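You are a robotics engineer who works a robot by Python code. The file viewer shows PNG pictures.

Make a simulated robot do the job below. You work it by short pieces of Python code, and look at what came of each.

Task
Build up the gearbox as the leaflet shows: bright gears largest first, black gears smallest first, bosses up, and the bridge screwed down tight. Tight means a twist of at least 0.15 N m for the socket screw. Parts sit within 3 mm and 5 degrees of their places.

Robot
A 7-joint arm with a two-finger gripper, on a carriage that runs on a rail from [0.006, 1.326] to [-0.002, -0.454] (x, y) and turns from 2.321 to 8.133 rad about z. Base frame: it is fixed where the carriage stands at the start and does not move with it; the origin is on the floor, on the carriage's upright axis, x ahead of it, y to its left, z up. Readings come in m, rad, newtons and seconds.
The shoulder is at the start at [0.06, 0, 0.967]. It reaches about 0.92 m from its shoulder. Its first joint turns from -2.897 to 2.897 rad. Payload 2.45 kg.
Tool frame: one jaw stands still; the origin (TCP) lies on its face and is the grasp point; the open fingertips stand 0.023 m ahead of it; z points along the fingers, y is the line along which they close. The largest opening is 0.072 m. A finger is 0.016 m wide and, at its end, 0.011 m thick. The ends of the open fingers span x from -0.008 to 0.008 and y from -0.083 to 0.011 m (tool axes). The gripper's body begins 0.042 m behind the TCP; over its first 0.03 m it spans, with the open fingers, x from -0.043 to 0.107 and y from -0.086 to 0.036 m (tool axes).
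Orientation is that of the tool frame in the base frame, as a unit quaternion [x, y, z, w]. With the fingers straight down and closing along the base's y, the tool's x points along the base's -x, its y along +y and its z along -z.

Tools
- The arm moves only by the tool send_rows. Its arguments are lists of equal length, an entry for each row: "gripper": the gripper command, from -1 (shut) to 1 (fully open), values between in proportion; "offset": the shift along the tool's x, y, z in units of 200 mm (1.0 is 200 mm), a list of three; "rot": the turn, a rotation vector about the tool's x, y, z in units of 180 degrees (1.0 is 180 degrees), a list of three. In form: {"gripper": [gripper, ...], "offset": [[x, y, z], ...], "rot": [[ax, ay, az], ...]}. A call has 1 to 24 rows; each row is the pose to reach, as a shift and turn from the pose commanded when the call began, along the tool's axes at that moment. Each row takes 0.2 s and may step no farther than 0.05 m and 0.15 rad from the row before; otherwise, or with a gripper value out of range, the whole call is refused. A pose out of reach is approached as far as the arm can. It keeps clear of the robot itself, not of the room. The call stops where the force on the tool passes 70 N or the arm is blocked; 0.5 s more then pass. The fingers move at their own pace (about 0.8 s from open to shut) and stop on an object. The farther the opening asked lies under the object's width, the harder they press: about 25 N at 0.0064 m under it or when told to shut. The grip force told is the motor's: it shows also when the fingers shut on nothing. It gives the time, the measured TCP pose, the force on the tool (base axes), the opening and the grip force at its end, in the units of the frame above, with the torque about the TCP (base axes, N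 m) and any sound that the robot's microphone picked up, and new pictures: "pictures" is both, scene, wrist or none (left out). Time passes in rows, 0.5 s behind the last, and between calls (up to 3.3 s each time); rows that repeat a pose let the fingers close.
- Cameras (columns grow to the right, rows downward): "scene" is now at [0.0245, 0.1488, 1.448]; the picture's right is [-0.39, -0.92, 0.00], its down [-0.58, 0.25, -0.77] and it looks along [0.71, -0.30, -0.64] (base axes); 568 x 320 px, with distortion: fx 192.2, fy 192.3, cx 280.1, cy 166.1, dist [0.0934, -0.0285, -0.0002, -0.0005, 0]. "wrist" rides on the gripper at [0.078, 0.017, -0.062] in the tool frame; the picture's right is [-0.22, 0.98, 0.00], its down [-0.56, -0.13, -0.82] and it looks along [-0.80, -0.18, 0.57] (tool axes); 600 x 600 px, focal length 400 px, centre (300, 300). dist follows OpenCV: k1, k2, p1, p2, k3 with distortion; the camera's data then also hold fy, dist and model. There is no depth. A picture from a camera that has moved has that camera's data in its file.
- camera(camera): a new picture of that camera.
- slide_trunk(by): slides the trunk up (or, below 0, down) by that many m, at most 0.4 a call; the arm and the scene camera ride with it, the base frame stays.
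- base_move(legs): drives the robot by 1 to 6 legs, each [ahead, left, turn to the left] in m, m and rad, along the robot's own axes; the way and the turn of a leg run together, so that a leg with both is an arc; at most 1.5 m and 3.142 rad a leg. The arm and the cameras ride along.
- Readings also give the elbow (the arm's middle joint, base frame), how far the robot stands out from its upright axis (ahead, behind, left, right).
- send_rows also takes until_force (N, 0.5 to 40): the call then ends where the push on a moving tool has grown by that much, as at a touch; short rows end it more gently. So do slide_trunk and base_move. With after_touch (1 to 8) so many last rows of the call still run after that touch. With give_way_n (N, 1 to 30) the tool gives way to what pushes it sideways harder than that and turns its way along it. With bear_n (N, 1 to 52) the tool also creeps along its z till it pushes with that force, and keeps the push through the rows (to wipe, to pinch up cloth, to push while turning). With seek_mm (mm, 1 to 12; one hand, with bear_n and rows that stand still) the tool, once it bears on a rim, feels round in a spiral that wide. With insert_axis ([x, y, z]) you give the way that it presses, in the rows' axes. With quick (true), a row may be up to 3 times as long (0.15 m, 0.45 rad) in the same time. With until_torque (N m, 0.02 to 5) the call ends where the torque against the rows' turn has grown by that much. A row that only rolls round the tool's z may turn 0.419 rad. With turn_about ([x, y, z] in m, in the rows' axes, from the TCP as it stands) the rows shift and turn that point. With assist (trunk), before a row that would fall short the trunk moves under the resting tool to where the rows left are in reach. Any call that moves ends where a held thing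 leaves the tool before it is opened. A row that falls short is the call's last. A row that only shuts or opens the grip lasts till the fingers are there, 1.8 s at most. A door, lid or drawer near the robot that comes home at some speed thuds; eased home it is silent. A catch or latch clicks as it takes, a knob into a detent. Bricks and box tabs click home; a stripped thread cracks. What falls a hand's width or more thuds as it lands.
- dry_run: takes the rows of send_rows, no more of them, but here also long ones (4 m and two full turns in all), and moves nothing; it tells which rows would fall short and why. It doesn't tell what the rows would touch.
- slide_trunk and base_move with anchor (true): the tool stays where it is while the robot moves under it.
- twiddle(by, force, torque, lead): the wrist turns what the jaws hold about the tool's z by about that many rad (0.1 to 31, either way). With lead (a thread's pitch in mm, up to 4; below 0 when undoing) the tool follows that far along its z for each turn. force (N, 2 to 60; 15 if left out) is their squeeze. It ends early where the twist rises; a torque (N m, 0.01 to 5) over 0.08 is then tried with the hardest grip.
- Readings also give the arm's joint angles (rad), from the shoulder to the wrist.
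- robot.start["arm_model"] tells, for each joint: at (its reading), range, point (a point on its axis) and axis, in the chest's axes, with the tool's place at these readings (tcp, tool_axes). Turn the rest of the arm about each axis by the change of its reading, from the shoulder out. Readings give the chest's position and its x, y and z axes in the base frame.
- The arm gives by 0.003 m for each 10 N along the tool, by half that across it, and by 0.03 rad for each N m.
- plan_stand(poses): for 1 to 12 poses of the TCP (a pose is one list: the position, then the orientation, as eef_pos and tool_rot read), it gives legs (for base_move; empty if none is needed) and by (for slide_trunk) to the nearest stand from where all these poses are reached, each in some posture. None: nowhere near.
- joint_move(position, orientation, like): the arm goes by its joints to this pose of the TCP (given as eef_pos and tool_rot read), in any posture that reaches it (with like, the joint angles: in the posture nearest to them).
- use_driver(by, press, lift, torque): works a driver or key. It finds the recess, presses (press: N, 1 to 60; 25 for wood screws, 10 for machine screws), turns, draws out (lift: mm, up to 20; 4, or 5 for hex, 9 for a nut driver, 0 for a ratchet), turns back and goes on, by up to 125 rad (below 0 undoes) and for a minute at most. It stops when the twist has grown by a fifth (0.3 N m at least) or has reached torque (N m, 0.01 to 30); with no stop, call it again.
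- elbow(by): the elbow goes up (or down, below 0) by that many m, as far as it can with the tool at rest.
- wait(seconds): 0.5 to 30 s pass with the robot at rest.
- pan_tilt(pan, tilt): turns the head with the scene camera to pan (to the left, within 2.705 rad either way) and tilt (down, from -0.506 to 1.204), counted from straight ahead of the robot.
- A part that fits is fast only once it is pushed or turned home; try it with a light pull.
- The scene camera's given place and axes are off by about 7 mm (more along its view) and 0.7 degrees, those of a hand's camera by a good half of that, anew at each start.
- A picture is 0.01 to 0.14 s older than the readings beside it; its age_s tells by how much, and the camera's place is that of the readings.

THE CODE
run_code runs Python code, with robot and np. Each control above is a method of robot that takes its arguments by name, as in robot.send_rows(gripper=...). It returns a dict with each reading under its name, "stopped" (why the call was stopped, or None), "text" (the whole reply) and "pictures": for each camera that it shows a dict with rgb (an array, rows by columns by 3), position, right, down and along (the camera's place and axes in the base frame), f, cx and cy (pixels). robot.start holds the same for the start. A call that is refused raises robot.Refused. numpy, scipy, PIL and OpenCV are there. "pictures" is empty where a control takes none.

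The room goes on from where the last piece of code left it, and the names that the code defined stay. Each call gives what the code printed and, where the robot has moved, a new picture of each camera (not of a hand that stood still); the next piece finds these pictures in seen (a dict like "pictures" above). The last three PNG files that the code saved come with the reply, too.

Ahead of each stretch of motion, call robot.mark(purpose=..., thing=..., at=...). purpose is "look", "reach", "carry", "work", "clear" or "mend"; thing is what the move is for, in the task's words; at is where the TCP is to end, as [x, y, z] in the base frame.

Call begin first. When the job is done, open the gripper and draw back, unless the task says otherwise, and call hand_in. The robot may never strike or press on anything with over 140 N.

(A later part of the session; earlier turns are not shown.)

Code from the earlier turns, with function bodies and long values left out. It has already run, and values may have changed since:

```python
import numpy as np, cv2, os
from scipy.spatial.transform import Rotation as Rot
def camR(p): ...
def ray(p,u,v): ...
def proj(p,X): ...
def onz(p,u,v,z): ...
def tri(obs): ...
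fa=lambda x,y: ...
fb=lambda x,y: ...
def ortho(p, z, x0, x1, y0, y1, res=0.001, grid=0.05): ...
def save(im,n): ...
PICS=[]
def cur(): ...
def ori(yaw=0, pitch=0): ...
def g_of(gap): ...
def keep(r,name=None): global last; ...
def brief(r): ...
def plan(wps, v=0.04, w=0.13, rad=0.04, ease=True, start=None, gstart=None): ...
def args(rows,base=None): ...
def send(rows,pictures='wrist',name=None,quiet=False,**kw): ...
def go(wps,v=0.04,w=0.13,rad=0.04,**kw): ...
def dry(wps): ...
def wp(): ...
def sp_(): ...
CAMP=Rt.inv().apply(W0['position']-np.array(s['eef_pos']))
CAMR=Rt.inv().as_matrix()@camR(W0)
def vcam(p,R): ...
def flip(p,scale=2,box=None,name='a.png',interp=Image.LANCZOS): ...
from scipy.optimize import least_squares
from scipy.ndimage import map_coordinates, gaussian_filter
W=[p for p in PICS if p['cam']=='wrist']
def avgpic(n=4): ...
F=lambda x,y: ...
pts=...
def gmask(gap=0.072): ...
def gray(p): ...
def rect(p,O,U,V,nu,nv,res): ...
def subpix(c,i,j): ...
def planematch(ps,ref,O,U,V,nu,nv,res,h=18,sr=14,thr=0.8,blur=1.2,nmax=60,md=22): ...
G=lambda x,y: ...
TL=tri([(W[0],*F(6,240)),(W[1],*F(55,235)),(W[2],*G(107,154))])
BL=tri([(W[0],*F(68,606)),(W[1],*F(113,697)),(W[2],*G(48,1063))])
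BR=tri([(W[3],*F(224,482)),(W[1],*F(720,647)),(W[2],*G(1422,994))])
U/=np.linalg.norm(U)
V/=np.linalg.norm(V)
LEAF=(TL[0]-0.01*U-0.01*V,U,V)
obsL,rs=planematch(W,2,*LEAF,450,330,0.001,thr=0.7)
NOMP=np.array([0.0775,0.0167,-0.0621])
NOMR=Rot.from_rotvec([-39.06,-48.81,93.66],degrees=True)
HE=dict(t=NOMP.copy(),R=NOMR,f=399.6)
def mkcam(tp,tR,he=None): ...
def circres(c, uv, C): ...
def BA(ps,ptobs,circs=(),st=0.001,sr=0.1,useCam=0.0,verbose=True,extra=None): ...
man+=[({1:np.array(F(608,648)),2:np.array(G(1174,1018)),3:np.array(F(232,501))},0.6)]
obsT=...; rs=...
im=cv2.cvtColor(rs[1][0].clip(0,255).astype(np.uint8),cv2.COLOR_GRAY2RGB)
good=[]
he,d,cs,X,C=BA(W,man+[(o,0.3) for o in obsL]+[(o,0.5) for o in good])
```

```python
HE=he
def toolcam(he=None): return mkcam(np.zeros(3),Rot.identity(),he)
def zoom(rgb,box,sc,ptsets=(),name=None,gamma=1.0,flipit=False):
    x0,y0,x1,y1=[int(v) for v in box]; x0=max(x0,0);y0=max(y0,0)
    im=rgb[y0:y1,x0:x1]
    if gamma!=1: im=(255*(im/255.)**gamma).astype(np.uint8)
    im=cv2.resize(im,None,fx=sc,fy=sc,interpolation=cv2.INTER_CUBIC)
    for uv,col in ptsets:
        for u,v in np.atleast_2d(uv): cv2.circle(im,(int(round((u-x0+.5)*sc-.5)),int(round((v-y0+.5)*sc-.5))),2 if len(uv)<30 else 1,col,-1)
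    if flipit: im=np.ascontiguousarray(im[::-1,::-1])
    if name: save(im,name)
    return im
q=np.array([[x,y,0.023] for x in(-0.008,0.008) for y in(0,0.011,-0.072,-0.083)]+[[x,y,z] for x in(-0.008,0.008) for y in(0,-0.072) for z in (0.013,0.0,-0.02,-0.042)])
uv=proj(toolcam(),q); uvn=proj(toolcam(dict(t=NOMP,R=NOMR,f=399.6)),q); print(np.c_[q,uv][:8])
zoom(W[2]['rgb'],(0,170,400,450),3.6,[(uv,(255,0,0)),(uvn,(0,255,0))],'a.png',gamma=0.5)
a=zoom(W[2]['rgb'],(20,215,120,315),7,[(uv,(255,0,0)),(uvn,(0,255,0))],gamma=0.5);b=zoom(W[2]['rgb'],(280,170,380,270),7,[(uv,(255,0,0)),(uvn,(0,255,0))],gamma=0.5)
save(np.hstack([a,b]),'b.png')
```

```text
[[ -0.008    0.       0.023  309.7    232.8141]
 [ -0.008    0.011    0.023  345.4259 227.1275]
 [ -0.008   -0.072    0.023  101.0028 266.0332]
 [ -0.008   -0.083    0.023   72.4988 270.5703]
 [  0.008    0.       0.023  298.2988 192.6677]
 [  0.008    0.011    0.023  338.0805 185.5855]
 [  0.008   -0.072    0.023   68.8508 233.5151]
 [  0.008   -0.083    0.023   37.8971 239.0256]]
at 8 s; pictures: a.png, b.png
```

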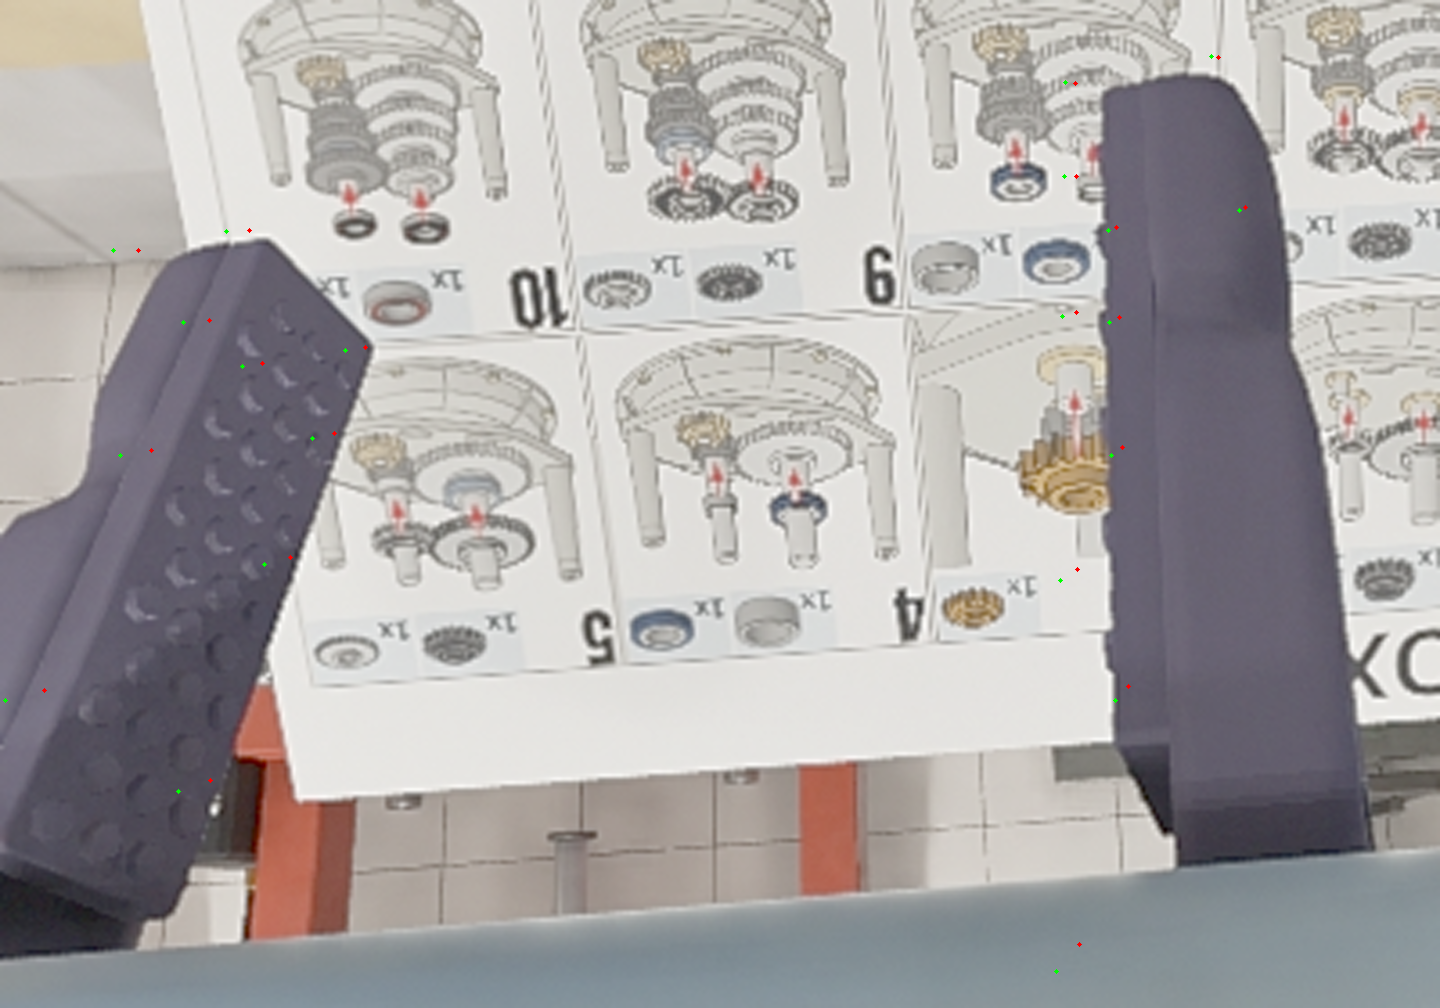

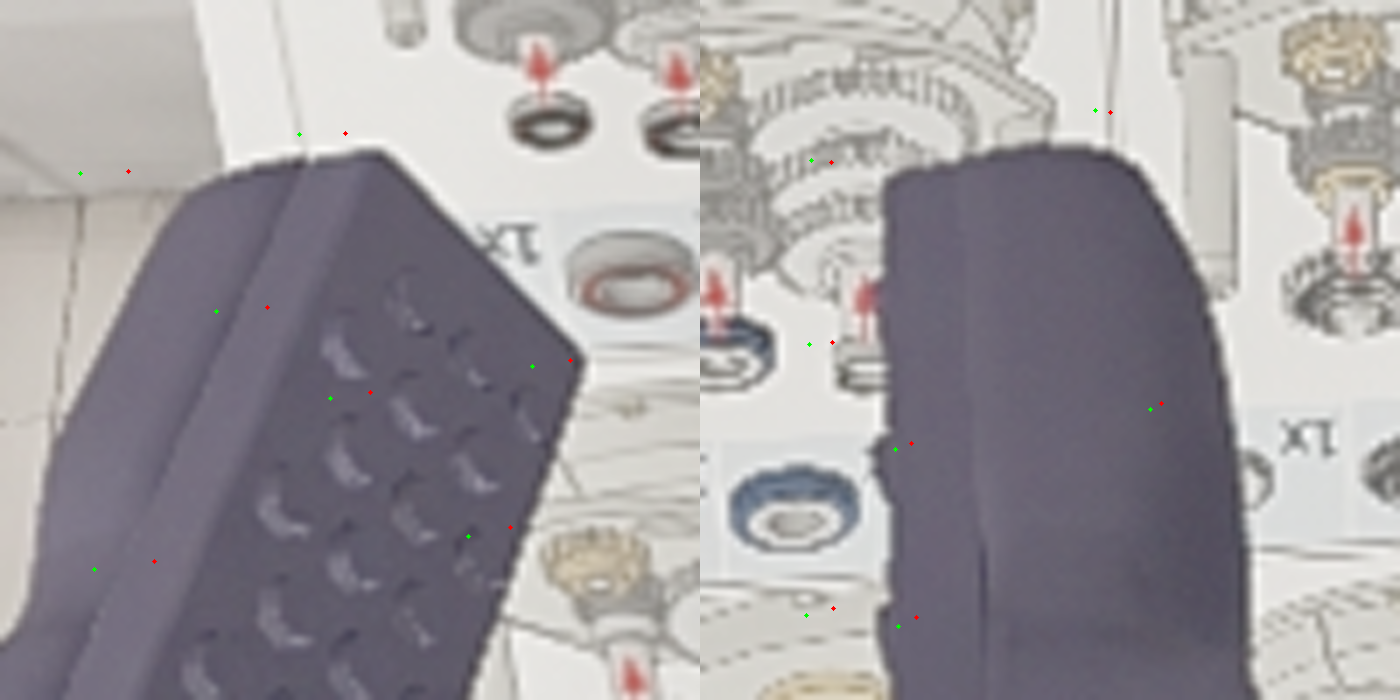

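```python
for p,c in zip(W,cs): p['c']=c
def cam(p): return p['c'] if 'c' in p else mkcam(p['tp'],Rot.from_quat(p['tq']))
def cpts(C,a): return np.c_[C[0]+C[3]*np.cos(a),C[1]+C[3]*np.sin(a),np.full(len(a),C[2])]
def edges(p,C,s=3.0,n=60,arc=None,pol=0,c=None,minG=4,usemask=True):
    # arc: (a0,a1) degrees, 0 = side facing the camera, 180 = far side. pol: +1 brighter outside, -1 darker outside
    c=c or cam(p); a0=np.arctan2(c['position'][1]-C[1],c['position'][0]-C[0])
    a=a0+(np.radians(np.linspace(arc[0],arc[1],n)) if arc else np.arange(n)*2*np.pi/n)
    q=proj(c,cpts(C,a)); t=proj(c,cpts(C,a+1e-3))-q; t/=np.linalg.norm(t,axis=1)[:,None]; nr=np.c_[t[:,1],-t[:,0]]
    nr*=np.sign(np.sum(nr*(q-proj(c,np.array(C[:3]))),1))[:,None]
    if '_g' not in p: p['_g']=np.stack([gaussian_filter(p['rgb'][...,k].astype(np.float32),0.6) for k in range(3)])
    ts=np.arange(-s-1,s+1.01,0.25); m=gmask(p['gap']); out=[]
    for qq,nn,tt in zip(q,nr,t):
        if not(4<qq[0]<595 and 4<qq[1]<595) or (usemask and not m[int(qq[1]),int(qq[0])]): continue
        pr=0
        for o in(-0.7,0,0.7):
            P=qq+ts[:,None]*nn+o*tt; pr=pr+np.stack([map_coordinates(p['_g'][k],[P[:,1],P[:,0]],order=1,mode='nearest') for k in range(3)])/3
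        g=pr[:,4:]-pr[:,:-4]; tc=ts[2:-2]; mag=np.linalg.norm(g,axis=0)/1.73
        if pol: mag=mag*(np.sign(g.sum(0))==pol)
        k=np.argmax(mag*np.exp(-0.5*(tc/(0.9*s))**2))
        while 0<k<len(mag)-1 and max(mag[k-1],mag[k+1])>mag[k]: k+=1 if mag[k+1]>mag[k-1] else -1
        if k in(0,len(mag)-1) or mag[k]<minG: continue
        out.append(qq+(tc[k]+0.125*(mag[k-1]-mag[k+1])/(mag[k-1]-2*mag[k]+mag[k+1]-1e-9))*nn)
    return np.array(out).reshape(-1,2)
def fitc(views,C,free='xyr',ss=(4,2.5,1.5),**kw):
    # views: list of p or (p,dict)
    C=np.array(C,float); ix=['xyzr'.index(k) for k in free]; views=[v if isinstance(v,tuple) else (v,{}) for v in views]
    for s_ in ss:
        E=[edges(p,C,s=s_,**{**kw,**k}) for p,k in views]
        def f(x):
            D=C.copy();D[ix]=x; return np.concatenate([circres(k.get('c') or kw.get('c') or cam(p),e,D) for (p,k),e in zip(views,E) if len(e)])
        sol=least_squares(f,C[ix],loss='cauchy',f_scale=0.4,x_scale=0.001); C[ix]=sol.x
    rr=sol.fun
    return C,E,(len(rr),round(float(np.median(abs(rr))),2))
def showc(p,Cs,Es=(),size=420,c=None,pad=1.25,gamma=1.0):
    c=c or cam(p); a=np.arange(40)*2*np.pi/40
    uv=np.vstack([proj(c,cpts(C,a)) for C in Cs]); m=(uv.max(0)+uv.min(0))/2; h=max(12,int((uv.max(0)-uv.min(0)).max()/2*pad+3))
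    big=cv2.copyMakeBorder(p['rgb'],400,400,400,400,cv2.BORDER_CONSTANT); m=m.round().astype(int)+400
    im=zoom(big,(m[0]-h,m[1]-h,m[0]+h,m[1]+h),size/(2*h),[(uv+400,(255,0,0))]+[(e+400,(0,255,0)) for e in Es if len(e)],gamma=gamma,flipit=True)
    return cv2.resize(im,(size,size))
def tile(ims,nc=3,name='a.png'):
    ims=list(ims)
    while len(ims)%nc: ims.append(np.zeros_like(ims[0]))
    save(np.vstack([np.hstack(ims[i:i+nc]) for i in range(0,len(ims),nc)]),name)
CIR={}; ims=[]
def addc(name,views,C,free='xyzr',show=True,**kw):
    vs=[(W[i],k) for i,k in views.items()]
    C,E,q=fitc(vs,C,free,**kw); print(name,C,q); CIR[name]=(C,{i:e for i,e in zip(views,E) if len(e)})
    if show:
        for (p,k),e in zip(vs,E): ims.append(showc(p,[C],[e],size=300))
addc('outtop',{0:{},1:{}},[0.4683,-0.2572,1.0068,0.011])
addc('intop',{0:{},1:{}},[0.4704,-0.3341,1.0046,0.0085])
addc('rpost',{1:{}},[0.4676,-0.4061,0.9923,0.0115],free='xyr')
addc('rposth',{1:{},0:{}},[0.4676,-0.4061,0.9923,0.004])
print(tri([(cam(W[0]),*F(199,806)),(cam(W[3]),*F(845,560)),(cam(W[1]),*F(252,1126))]),tri([(cam(W[0]),*F(347,783)),(cam(W[3]),*F(774,480)),(cam(W[1]),*F(476,1096))]))
print(tri([(cam(W[0]),*F(35,752)),(cam(W[3]),*F(719,888)),(cam(W[1]),*F(48,950))]))
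tile(ims,4)
```

```text
outtop [ 0.4689 -0.2567  1.0082  0.0114] (112, 0.2)
intop [ 0.4685 -0.3342  1.0083  0.0084] (110, 0.23)
rpost [ 0.4678 -0.4065  0.9923  0.0109] (60, 0.14)
rposth [ 0.4683 -0.4068  0.9908  0.004 ] (74, 0.12)
(array([ 0.4694, -0.2562,  0.8734]), [0.0007, 0.0006, 0.001]) (array([ 0.469 , -0.3339,  0.8735]), [0.0006, 0.0008, 0.001])
(array([ 0.5684, -0.1348,  0.844 ]), [0.0018, 0.0009, 0.0025])
at 8 s; pictures: a.png
```

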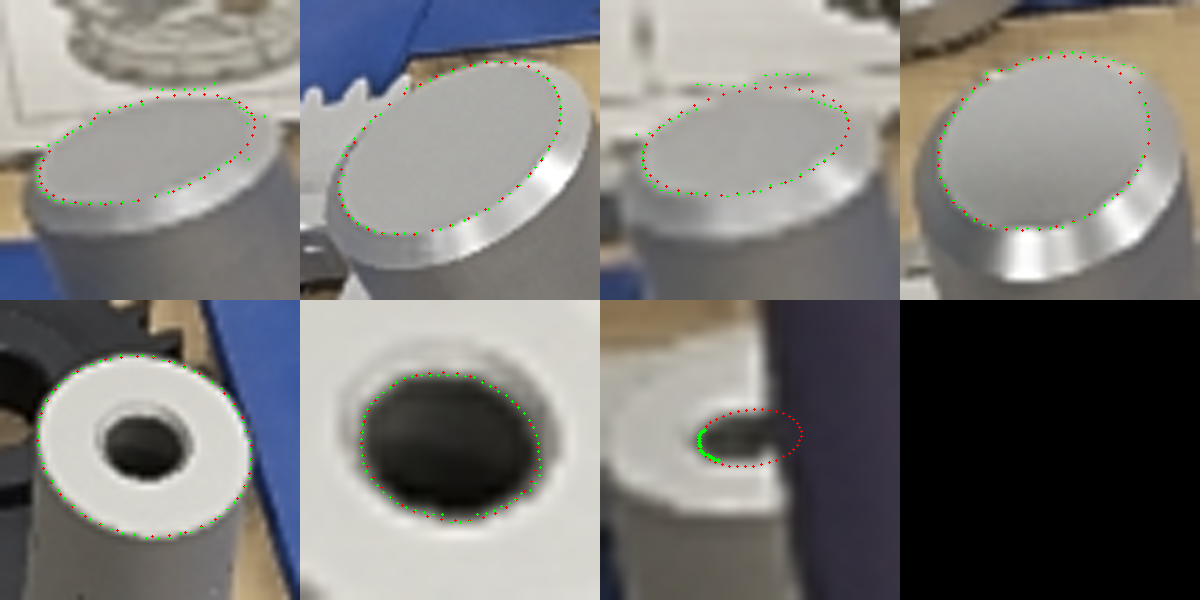

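```python
ims=[]
far=dict(arc=(85,275))
addc('outwash',{0:dict(arc=(-140,140)),1:dict(arc=(-140,140)),3:dict(arc=(-140,140))},[0.4692,-0.2564,0.8734,0.0215],ss=(2,1.5,1.2))
addc('inwash',{0:dict(arc=(-140,140)),1:dict(arc=(-140,140)),3:dict(arc=(-140,140))},[0.469,-0.334,0.8734,0.0185],ss=(2,1.5,1.2))
X=tri([(cam(W[1]),*F(346,731)),(cam(W[3]),*F(320,678))])[0];print(X)
addc('brbig',{1:{},3:{}},[X[0],X[1],0.8526,0.0265],ss=(3,2,1.2),pol=1)
addc('brLh',{1:{},3:{}},[0.6907,-0.1722,0.8524,0.0045],ss=(2,1.5,1.2),pol=1)
X=tri([(cam(W[0]),*F(800,693)),(cam(W[1]),*F(1113,931))])[0];print(X)
addc('bearS',{0:{},1:{}},[*X,0.0195],ss=(2,1.5,1.2),pol=1)
addc('b1bore',{3:{}},[0.5684,-0.1348,0.844,0.015],free='xyr',ss=(4,2,1.2),pol=1)
addc('b1boss',{3:{}},[0.5684,-0.1348,0.844,0.023],free='xyr',ss=(4,2,1.2))
ims.append(showc(W[0],[CIR['b1bore'][0],CIR['b1boss'][0]],size=300));ims.append(showc(W[1],[CIR['b1bore'][0],CIR['b1boss'][0]],size=300))
tile(ims,4)
```

```text
outwash [ 0.4695 -0.2564  0.8741  0.0228] (165, 0.27)
inwash [ 0.4692 -0.334   0.8741  0.0198] (174, 0.2)
[ 0.6907 -0.256   0.8495]
brbig [ 0.6903 -0.2573  0.8517  0.0261] (120, 0.19)
brLh [ 0.6907 -0.1719  0.8516  0.0042] (120, 0.17)
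[ 0.517  -0.63    0.8401]
bearS [ 0.5191 -0.6323  0.8369  0.0192] (120, 0.12)
b1bore [ 0.5678 -0.1352  0.844   0.0144] (60, 0.25)
b1boss [ 0.5674 -0.1351  0.844   0.0222] (51, 0.51)
at 8 s; pictures: a.png
```

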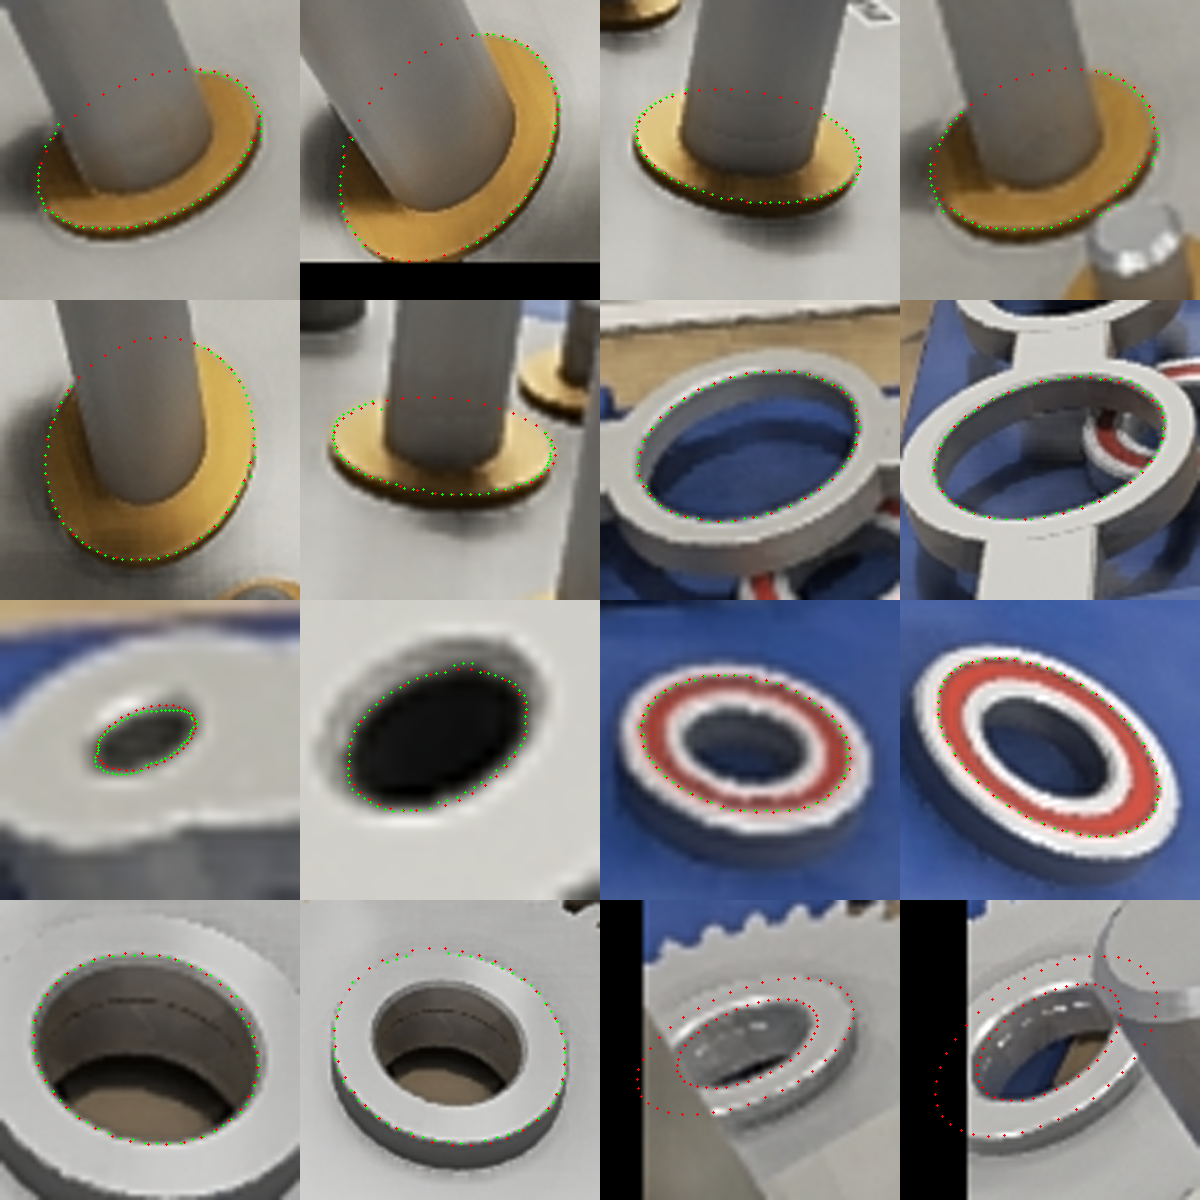

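```python
def fing(he):
    c=toolcam(he); out=[]
    for uv,X in [((103,266),(-0.0076,-0.072,0.023)),((74.5,236),(0.0076,-0.072,0.023)),((306.5,195.5),(0.0076,0.001,0.023))]:
        o,dd=ray(c,*uv); e=np.array(X)-o; out.append((e-dd*(e@dd))/0.001)
    return np.concatenate(out)
names=['outtop','intop','outwash','inwash','brbig','brLh','bearS']
def extra(he,d,cs,X,C): return np.r_[fing(he),(C[0,:2]-C[2,:2])/0.0001,(C[1,:2]-C[3,:2])/0.0001,(C[0,2]-C[1,2])/0.0002]
PT=man[3:]+[(o,0.3) for o in obsL]+[(good[-1],0.5)]
he,d,cs,X,C=BA(W,PT,[CIR[k] for k in names],st=0.0005,sr=0.05,extra=extra)
HE=he
for p,c in zip(W,cs): p['c']=c
for k,c in zip(names,C): print(k,c); CIR[k]=(c,CIR[k][1])
for k,x in zip(list(pts)[3:],X): print(k,x)
print(X[-1],fing(he))
def orth(p,C,h,res=None,c=None,size=600):
    q=dict(c or cam(p)); q['rgb']=p['rgb']; res=res or 2*h/size
    return ortho(q,C[2],C[0]-h,C[0]+h,C[1]-h,C[1]+h,res=res,grid=0)[:size,:size]
def polar(p,C,r0,r1,nr=40,na=1440,c=None):
    a=np.arange(na)*2*np.pi/na; rr=np.linspace(r0,r1,nr)
    P=np.stack([C[0]+rr[:,None]*np.cos(a),C[1]+rr[:,None]*np.sin(a),np.full((nr,na),C[2])],-1).reshape(-1,3)
    uv=proj(c or cam(p),P).astype(np.float32).reshape(nr,na,2)
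    return cv2.remap(p['rgb'],uv[...,0],uv[...,1],cv2.INTER_CUBIC),cv2.remap(gmask(p['gap']),uv[...,0],uv[...,1],cv2.INTER_NEAREST)
Cb,E,q=fitc([W[3]],[0.5678,-0.1352,0.844,0.0144],pol=1); print(Cb)
Cw=[Cb[0],Cb[1],0.837]
tile([orth(W[i],Cw,0.07) for i in(3,0,1)],2)
pl,m=polar(W[3],Cw,0.045,0.065,80); save(pl,'b.png')
g=pl[42:52].mean((0,2)); sp=abs(np.fft.rfft(g-g.mean())); print(20+np.argmax(sp[20:60]))
```

```text
cost 153.13794623734438 he t [ 0.0804  0.0152 -0.0636] +- [0.0006 0.0005 0.0008] dr [-0.2898  0.2342  0.2021] +- [0.0551 0.0797 0.0582] f 399.0152472265224
pt rms [1.97, 0.71, 0.29, 0.6]
start [-0.31  0.03  0.14] [-0.02 -0.06  0.  ] camreading [ 0.7 -1.   0.6]
way1 [0.55 0.11 0.55] [0.01 0.01 0.03] camreading [-0.4  1.3  0.3]
leaf1 [-0.2  -0.   -0.51] [ 0.01  0.03 -0.03] camreading [-0.1 -2.  -0.9]
b1_a [-0.02 -0.13 -0.19] [ 0.01 -0.02 -0.  ] camreading [ 0.5 -1.  -0. ]
outtop [ 0.4687 -0.2568  1.0077  0.0115]
intop [ 0.4684 -0.3346  1.0078  0.0086]
outwash [ 0.4687 -0.2568  0.8738  0.0229]
inwash [ 0.4684 -0.3346  0.8738  0.0198]
brbig [ 0.6898 -0.2577  0.8512  0.0262]
brLh [ 0.6904 -0.172   0.851   0.0043]
bearS [ 0.518  -0.6332  0.8369  0.0192]
scrA [ 0.7469 -0.4215  0.8501]
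scrB [ 0.6425 -0.5337  0.8546]
brL [ 0.6904 -0.1724  0.8517]
brR [ 0.6881 -0.4084  0.8524]
hold1 [ 0.6955 -0.4991  0.8507]
hold2 [ 0.6958 -0.5494  0.8511]
matc [ 0.6421 -0.4675  0.8212]
[ 0.8216 -0.6701  0.8205] [-0.0809  0.0609 -0.0207  0.2875 -0.252  -0.0105  0.2828 -0.4202  0.1719]
[ 0.5672 -0.1346  0.844   0.0144]
38
at 8 s; pictures: a.png, b.png
```

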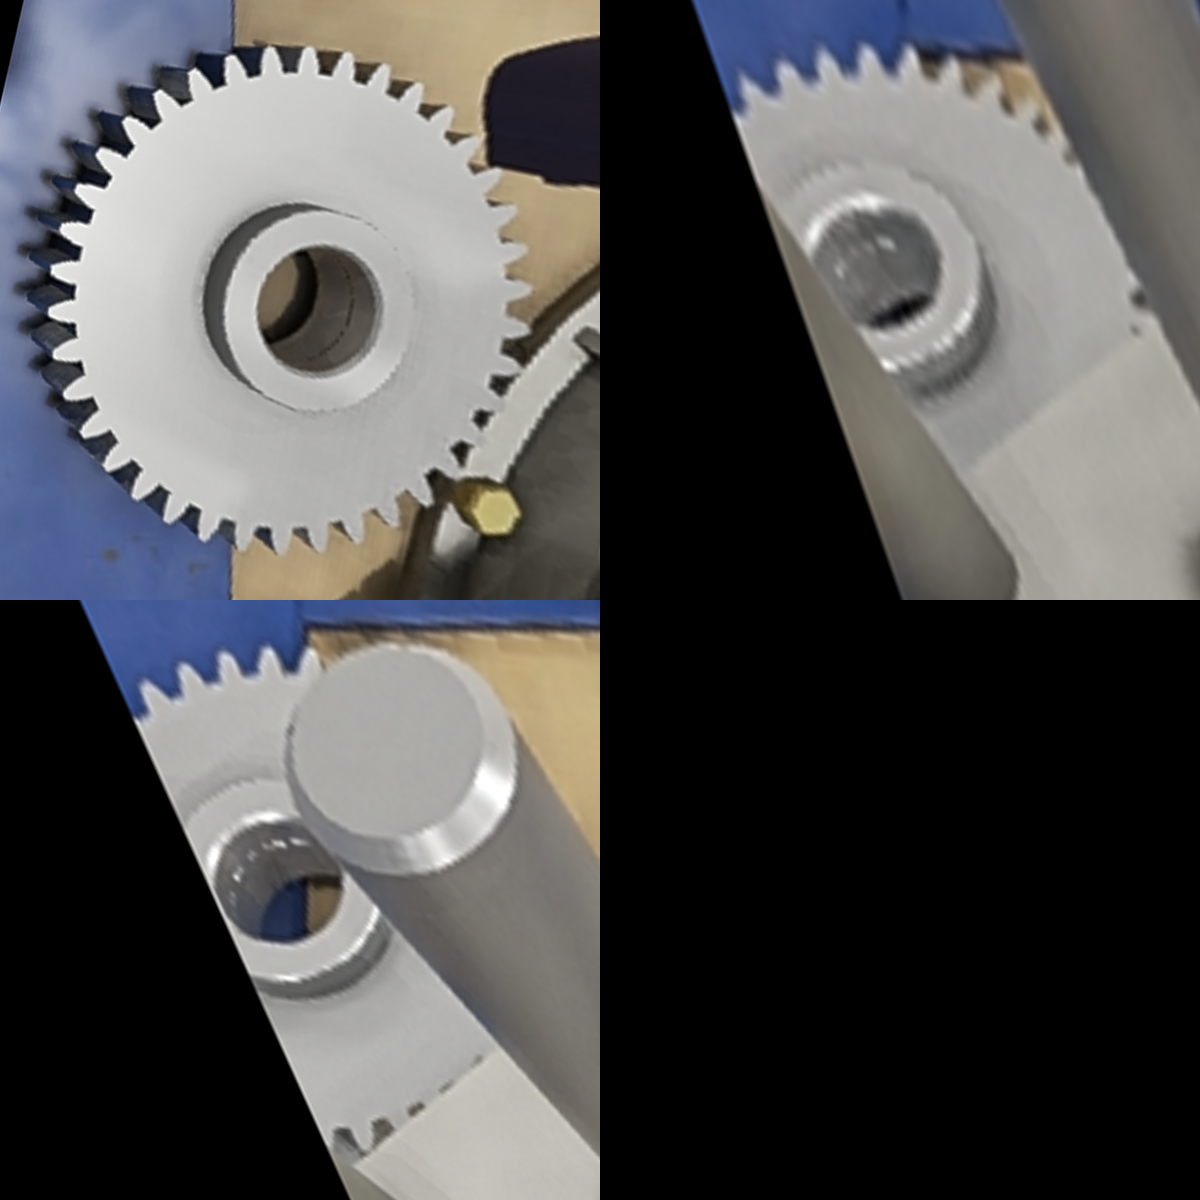

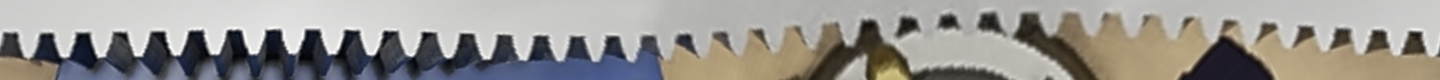

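```python
def edges_at(p,q,nr,s,pol=0,minG=4,usemask=True):
    if '_g' not in p: p['_g']=np.stack([gaussian_filter(p['rgb'][...,k].astype(np.float32),0.6) for k in range(3)])
    ts=np.arange(-s-1,s+1.01,0.25); m=gmask(p['gap']); off=np.full(len(q),np.nan)
    P=q[:,None,:]+ts[None,:,None]*nr[:,None,:]
    pr=np.stack([map_coordinates(p['_g'][k],[P[...,1],P[...,0]],order=1,mode='nearest') for k in range(3)])
    g=pr[...,4:]-pr[...,:-4]; tc=ts[2:-2]; MAG=np.linalg.norm(g,axis=0)/1.73
    if pol: MAG=MAG*(np.sign(g.sum(0))==pol)
    for i,qq in enumerate(q):
        if not(4<qq[0]<595 and 4<qq[1]<595) or (usemask and not m[int(qq[1]),int(qq[0])]): continue
        mag=MAG[i]; k=np.argmax(mag*np.exp(-0.5*(tc/(0.9*s))**2))
        while 0<k<len(mag)-1 and max(mag[k-1],mag[k+1])>mag[k]: k+=1 if mag[k+1]>mag[k-1] else -1
        if k in(0,len(mag)-1) or mag[k]<minG: continue
        off[i]=tc[k]+0.125*(mag[k-1]-mag[k+1])/(mag[k-1]-2*mag[k]+mag[k+1]-1e-9)
    return off
MOD=0.003
def tooth2d(N,sh):
    # sh: half widths at root, pitch, tip (m), root depth. returns sample points and tangents (ccw)
    rp=N*MOD/2; rr=rp-sh[3]; rt=rp+MOD
    V=np.array([[rr,-sh[0]],[rp,-sh[1]],[rt,-sh[2]],[rt,sh[2]],[rp,sh[1]],[rr,sh[0]]])
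    c,s_=np.cos(2*np.pi/N),np.sin(2*np.pi/N); V=np.vstack([V,[c*rr+s_*sh[0],s_*rr-c*sh[0]]])
    P=[];T=[]
    for i,us in enumerate([(0.5,),(0.1,0.55),(0.5,),(0.45,0.9),(0.5,),(0.5,)]):
        for u in us: P.append(V[i]*(1-u)+V[i+1]*u);T.append(V[i+1]-V[i])
    P=np.array(P)@[1,1j];T=np.array(T)@[1,1j];T/=abs(T); z=np.exp(2j*np.pi*np.arange(N)/N)[:,None]
    return (z*P).ravel(),(z*T).ravel(),V
SH=np.array([0.0026,0.0018,0.0007,0.00375])
def gear3(G,N,z2): # G=(x,y,z,tx,ty,phase)
    z2=z2*np.exp(1j*G[5]); return G[:3]+Rot.from_rotvec([G[3],G[4],0]).apply(np.c_[z2.real,z2.imag,np.zeros(len(z2))])
def fitgear(views,G,N,free=(0,1,2,3,4,5),shape=False,ss=(3,2,1.5,1.2),pol=0,sel=None,sh=None,minG=4):
    G=np.array(G,float); sh=np.array(SH if sh is None else sh); free=list(free); views=[v if isinstance(v,tuple) else (v,cam(v)) for v in views]
    for s_ in ss:
        P,T,_=tooth2d(N,sh); D=[]
        for p,c in views:
            q=proj(c,gear3(G,N,P)); t=proj(c,gear3(G,N,P+1e-5*T))-q; t/=np.linalg.norm(t,axis=1)[:,None]; nr=np.c_[t[:,1],-t[:,0]]
            nr*=np.sign(np.sum(nr*(proj(c,gear3(G,N,P-1e-5j*T))-q),1))[:,None]
            off=edges_at(p,q,nr,s_,pol,minG); ok=~np.isnan(off)
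            if sel is not None: ok&=sel(c,gear3(G,N,P),gear3(G,N,P-1j*T)-gear3(G,N,P))
            D.append((ok,q[ok]+off[ok,None]*nr[ok],nr[ok]))
        def f(x):
            H=G.copy();H[free]=x[:len(free)]; P=tooth2d(N,x[len(free):] if shape else sh)[0]
            return np.concatenate([np.sum((proj(c,gear3(H,N,P[ok]))-e)*nr,1) for (p,c),(ok,e,nr) in zip(views,D) if ok.any()])
        sol=least_squares(f,np.r_[G[free],sh if shape else []],loss='cauchy',f_scale=0.4,x_scale='jac'); G[free]=sol.x[:len(free)]
        if shape: sh=sol.x[len(free):]
    return G,sh,D,(len(sol.fun),round(float(np.median(abs(sol.fun))),2))
def showg(p,G,N,sh=None,size=700,c=None,gamma=1.0):
    c=c or cam(p); V=tooth2d(N,SH if sh is None else sh)[2][:6]@[1,1j]; z=(np.exp(2j*np.pi*np.arange(N)/N)[:,None]*V).ravel()
    uv=proj(c,gear3(np.array(G),N,z)); m=(uv.max(0)+uv.min(0))/2; h=int((uv.max(0)-uv.min(0)).max()/2*1.2+3); m=m.round().astype(int)
    big=cv2.copyMakeBorder(p['rgb'],600,600,600,600,cv2.BORDER_CONSTANT); sc=size/(2*h)
    im=zoom(big,(m[0]-h+600,m[1]-h+600,m[0]+h+600,m[1]+h+600),sc,gamma=gamma)
    cv2.polylines(im,[(((uv-m+h+.5)*sc-.5)*16).astype(np.int32)],True,(255,0,0),1,cv2.LINE_AA,4)
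    return cv2.resize(np.ascontiguousarray(im[::-1,::-1]),(size,size))
def phase0(p,C,N,c=None,sign=1,arc=None):
    rp=N*MOD/2; pl,m=polar(p,C,rp-0.001,rp+0.001,5,c=c); g=pl.mean((0,2)); m=m.min(0)>0; a=np.arange(1440)*2*np.pi/1440
    g=g-gaussian_filter(g,1440/N/2,mode='wrap'); z=np.sum((g*np.exp(1j*N*a))[m])*sign
    return np.angle(z)/N, abs(z)/max(1,m.sum())
G=np.array([0.5672,-0.1337,0.834,np.radians(3),0,0]); G[5]=phase0(W[3],G,38)[0]
G,sh,D,q=fitgear([W[3]],G,38,pol=-1,ss=(4,3,2,2,1.5),shape=False);print(G,np.degrees(G[3:]),q)
G,sh,D,q=fitgear([W[3]],G,38,pol=-1,shape=True);print(G,np.degrees(G[3:]),sh*1000,q)
tile([showg(W[i],G,38,sh) for i in(3,1)],2)
```

```text
[ 0.567  -0.1336  0.8365  0.0764  0.0009 -0.0595] [ 4.3799  0.0502 -3.4095] (283, 0.32)
[ 0.5665 -0.1347  0.8348  0.0772 -0.0006 -0.0595] [ 4.421  -0.0346 -3.4067] [2.9259 2.1452 1.0855 3.4082] (285, 0.15)
at 8 s; pictures: a.png
```

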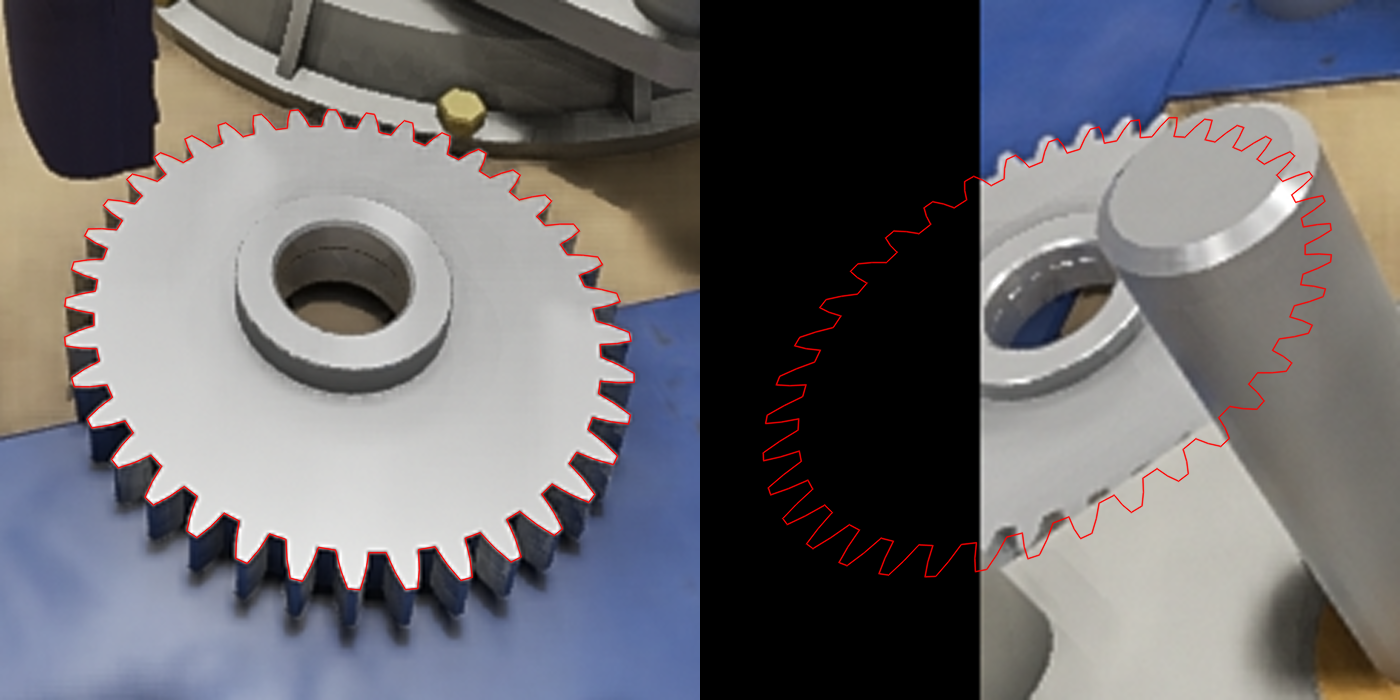

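```python
def tooth2d(N,sh):
    rp=N*MOD/2; rr=rp-sh[3]; rt=rp+(sh[4] if len(sh)>4 else MOD)
    V=np.array([[rr,-sh[0]],[rp,-sh[1]],[rt,-sh[2]],[rt,sh[2]],[rp,sh[1]],[rr,sh[0]]])
    c,s_=np.cos(2*np.pi/N),np.sin(2*np.pi/N); V=np.vstack([V,[c*rr+s_*sh[0],s_*rr-c*sh[0]]])
    P=[];T=[]
    for i,us in enumerate([(0.5,),(0.1,0.55),(0.5,),(0.45,0.9),(0.5,),(0.5,)]):
        for u in us: P.append(V[i]*(1-u)+V[i+1]*u);T.append(V[i+1]-V[i])
    P=np.array(P)@[1,1j];T=np.array(T)@[1,1j];T/=abs(T); z=np.exp(2j*np.pi*np.arange(N)/N)[:,None]
    return (z*P).ravel(),(z*T).ravel(),V
def sel(c,X,n):
    if c is W[3]['c']: return np.ones(len(X),bool)
    if c is W[1]['c']: return (X[:,0]>0.6)&(X[:,1]>-0.14)
    return (X[:,0]>0.6)&(X[:,1]>-0.155)
G1,sh1,D,q=fitgear([W[3],W[1],W[0]],G,38,pol=-1,shape=True,sh=np.r_[sh,0.003],sel=sel,ss=(3,2,2,1.5));print(G1,np.degrees(G1[3:]),sh1*1000,q)
def inframe(c,G):
    Rg=Rot.from_rotvec([G[3],G[4],0]).inv(); d=dict(c); d['position']=Rg.apply(c['position']-G[:3])
    for k in('right','down','along'): d[k]=Rg.apply(c[k])
    return d
cg=inframe(cam(W[3]),G1)
ims=[showg(W[i],G1,38,sh1,size=450) for i in(3,1,0)]
for C0,kw in [([0,0,0.008,0.022],dict(arc=(-95,95),pol=-1)),([0,0,0.0,0.022],dict(arc=(-70,70),pol=1)),([0,0,0.008,0.0146],dict(pol=1))]:
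    C,E,q=fitc([W[3]],C0,free='zr',c=cg,**kw); print(C,q); ims.append(showc(W[3],[C],E,c=cg,size=450))
C,E,q=fitc([W[3]],[0,0,-0.014,0.0146],free='z',c=cg,arc=(135,225),pol=1); print(C,q); ims.append(showc(W[3],[C],E,c=cg,size=450))
tile(ims,3)
```

```text
[ 0.5672 -0.1334  0.8369  0.0763  0.0008 -0.0594] [ 4.3716  0.0439 -3.4015] [2.9995 1.9352 0.9816 3.9798 2.3639] (371, 0.15)
[0.     0.     0.0075 0.0223] (60, 0.16)
[0.     0.     0.0004 0.0227] (60, 0.07)
[0.     0.     0.0081 0.0149] (60, 0.15)
[ 0.      0.     -0.0116  0.0146] (60, 0.08)
at 8 s; pictures: a.png
```

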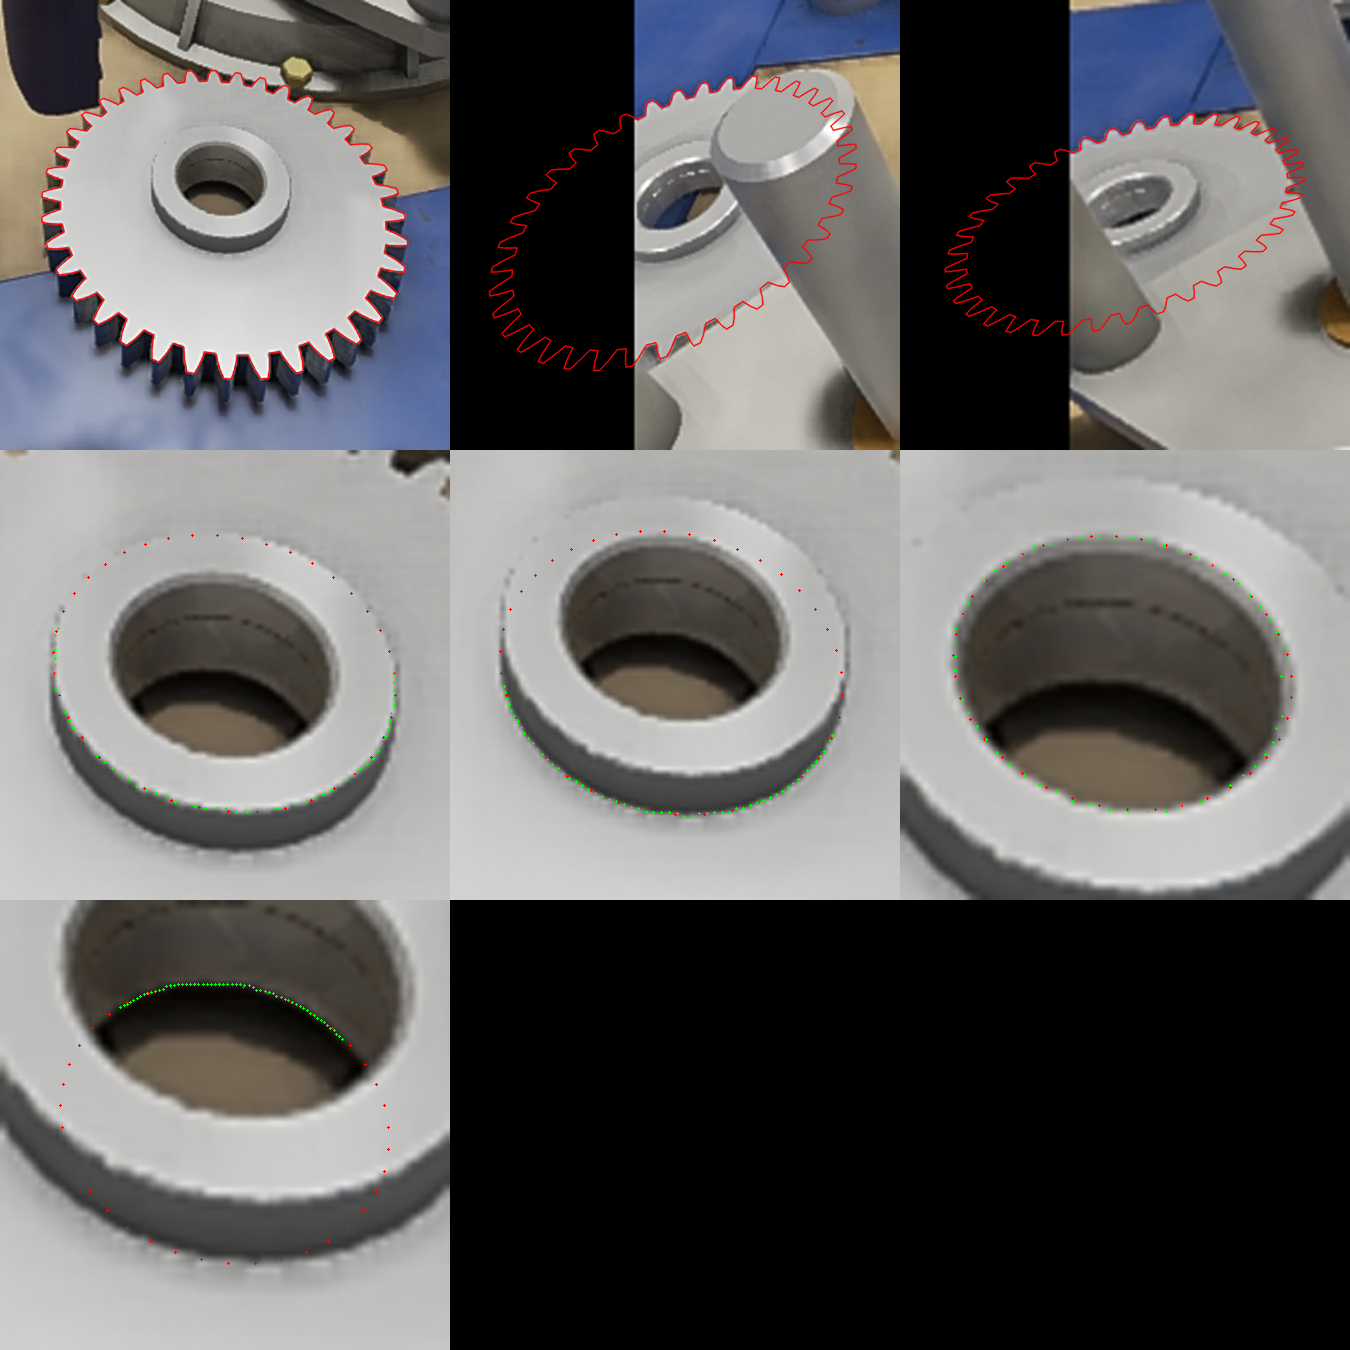

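```python
SH=np.array([0.00295,0.00195,0.00098,0.0039,0.0024])
def tcp_for(center,R,r,tip=0.0):
    # center: point on the part's axis at the level where the fingertips are to be (+tip higher)
    return np.array(center[:3])+R.apply([0,r,-0.023-tip])
Rg=Rot.from_rotvec([G1[3],G1[4],0])*ori(-90)
tg=tcp_for(G1,Rg,0.0225+0.0015,0.0008); print(tg)
pre=tg+Rg.apply([0,0,-0.03])
r=go([(pre+[0.004,0.008,0.04],Rg,g_of(0.06)),(pre,Rg,g_of(0.06))],v=0.03,name='b1_b')
p=avgpic(2)
G2,_,D,q=fitgear([p],G1,38,pol=-1,ss=(6,4,2,1.5)); print(G2,np.degrees(G2[3:]),q)
save(showg(p,G2,38,size=800),'a.png')
```

```text
[ 0.5912 -0.1352  0.8606]
t 9.7 pos [ 0.5921 -0.1372  0.8901] rpy [  0.09   4.45 -89.67] F [-0.3, 0.0, -0.3] T [0.04, 0.02, 0.0] gap 0.0602 gf 0.1 stop None
   | joints allow a turn about the tool's z of: [3.84, -4.538]
[ 0.5676 -0.1339  0.8359  0.0751 -0.0008 -0.0617] [ 4.3007 -0.0435 -3.534 ] (208, 0.17)
at 10 s; pictures: scene, wrist, a.png
```

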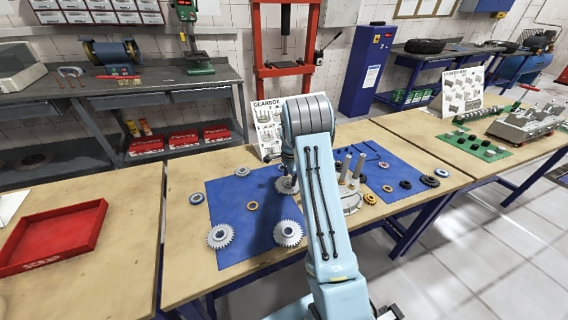

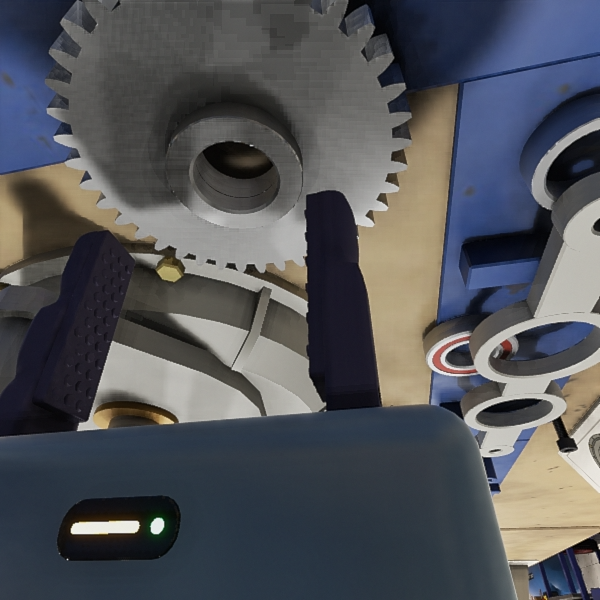

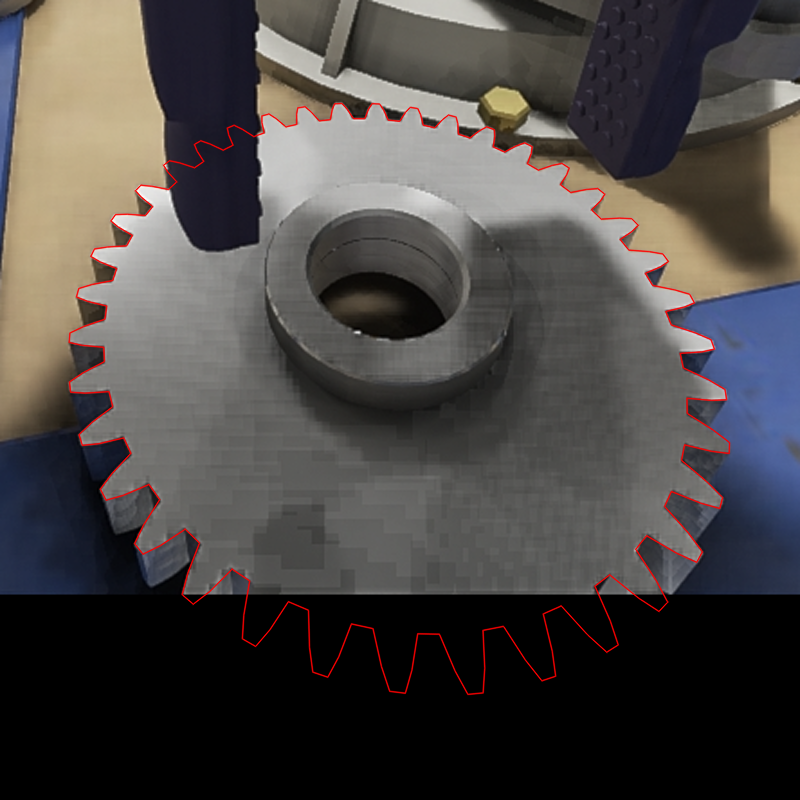

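```python
tg=tcp_for(G2,Rg,0.0225+0.001,0.0004)
r=go([(tg,Rg,g_of(0.056))],v=0.012,pictures=None)
def grip(g,pictures=None,n=1,**kw):
    p,R=cur(); return send([(p,R,g)]*n,pictures=pictures,**kw)
if not r['stopped'] and abs(r['contact_force'][2])<8: r=grip(-1,pictures='wrist',name='b1_g')
```

```text
t 11.0 pos [ 0.5913 -0.1359  0.8603] rpy [  0.08   4.62 -89.92] F [0.0, 0.4, 1.7] T [0.02, 0.11, -0.05] gap 0.0564 gf 0.5 stop None
   | joints allow a turn about the tool's z of: [3.84, -4.538]
t 12.1 pos [ 0.5899 -0.1347  0.8585] rpy [  0.     4.54 -89.92] F [-3.1, -0.9, 4.1] T [0.01, 0.02, 0.06] gap 0.0456 gf 24.6 stop None
   | mean force: [-2.46, 0.08, 2.4]
   | joints allow a turn about the tool's z of: [3.84, -4.538]
at 12 s; pictures: scene, wrist
```

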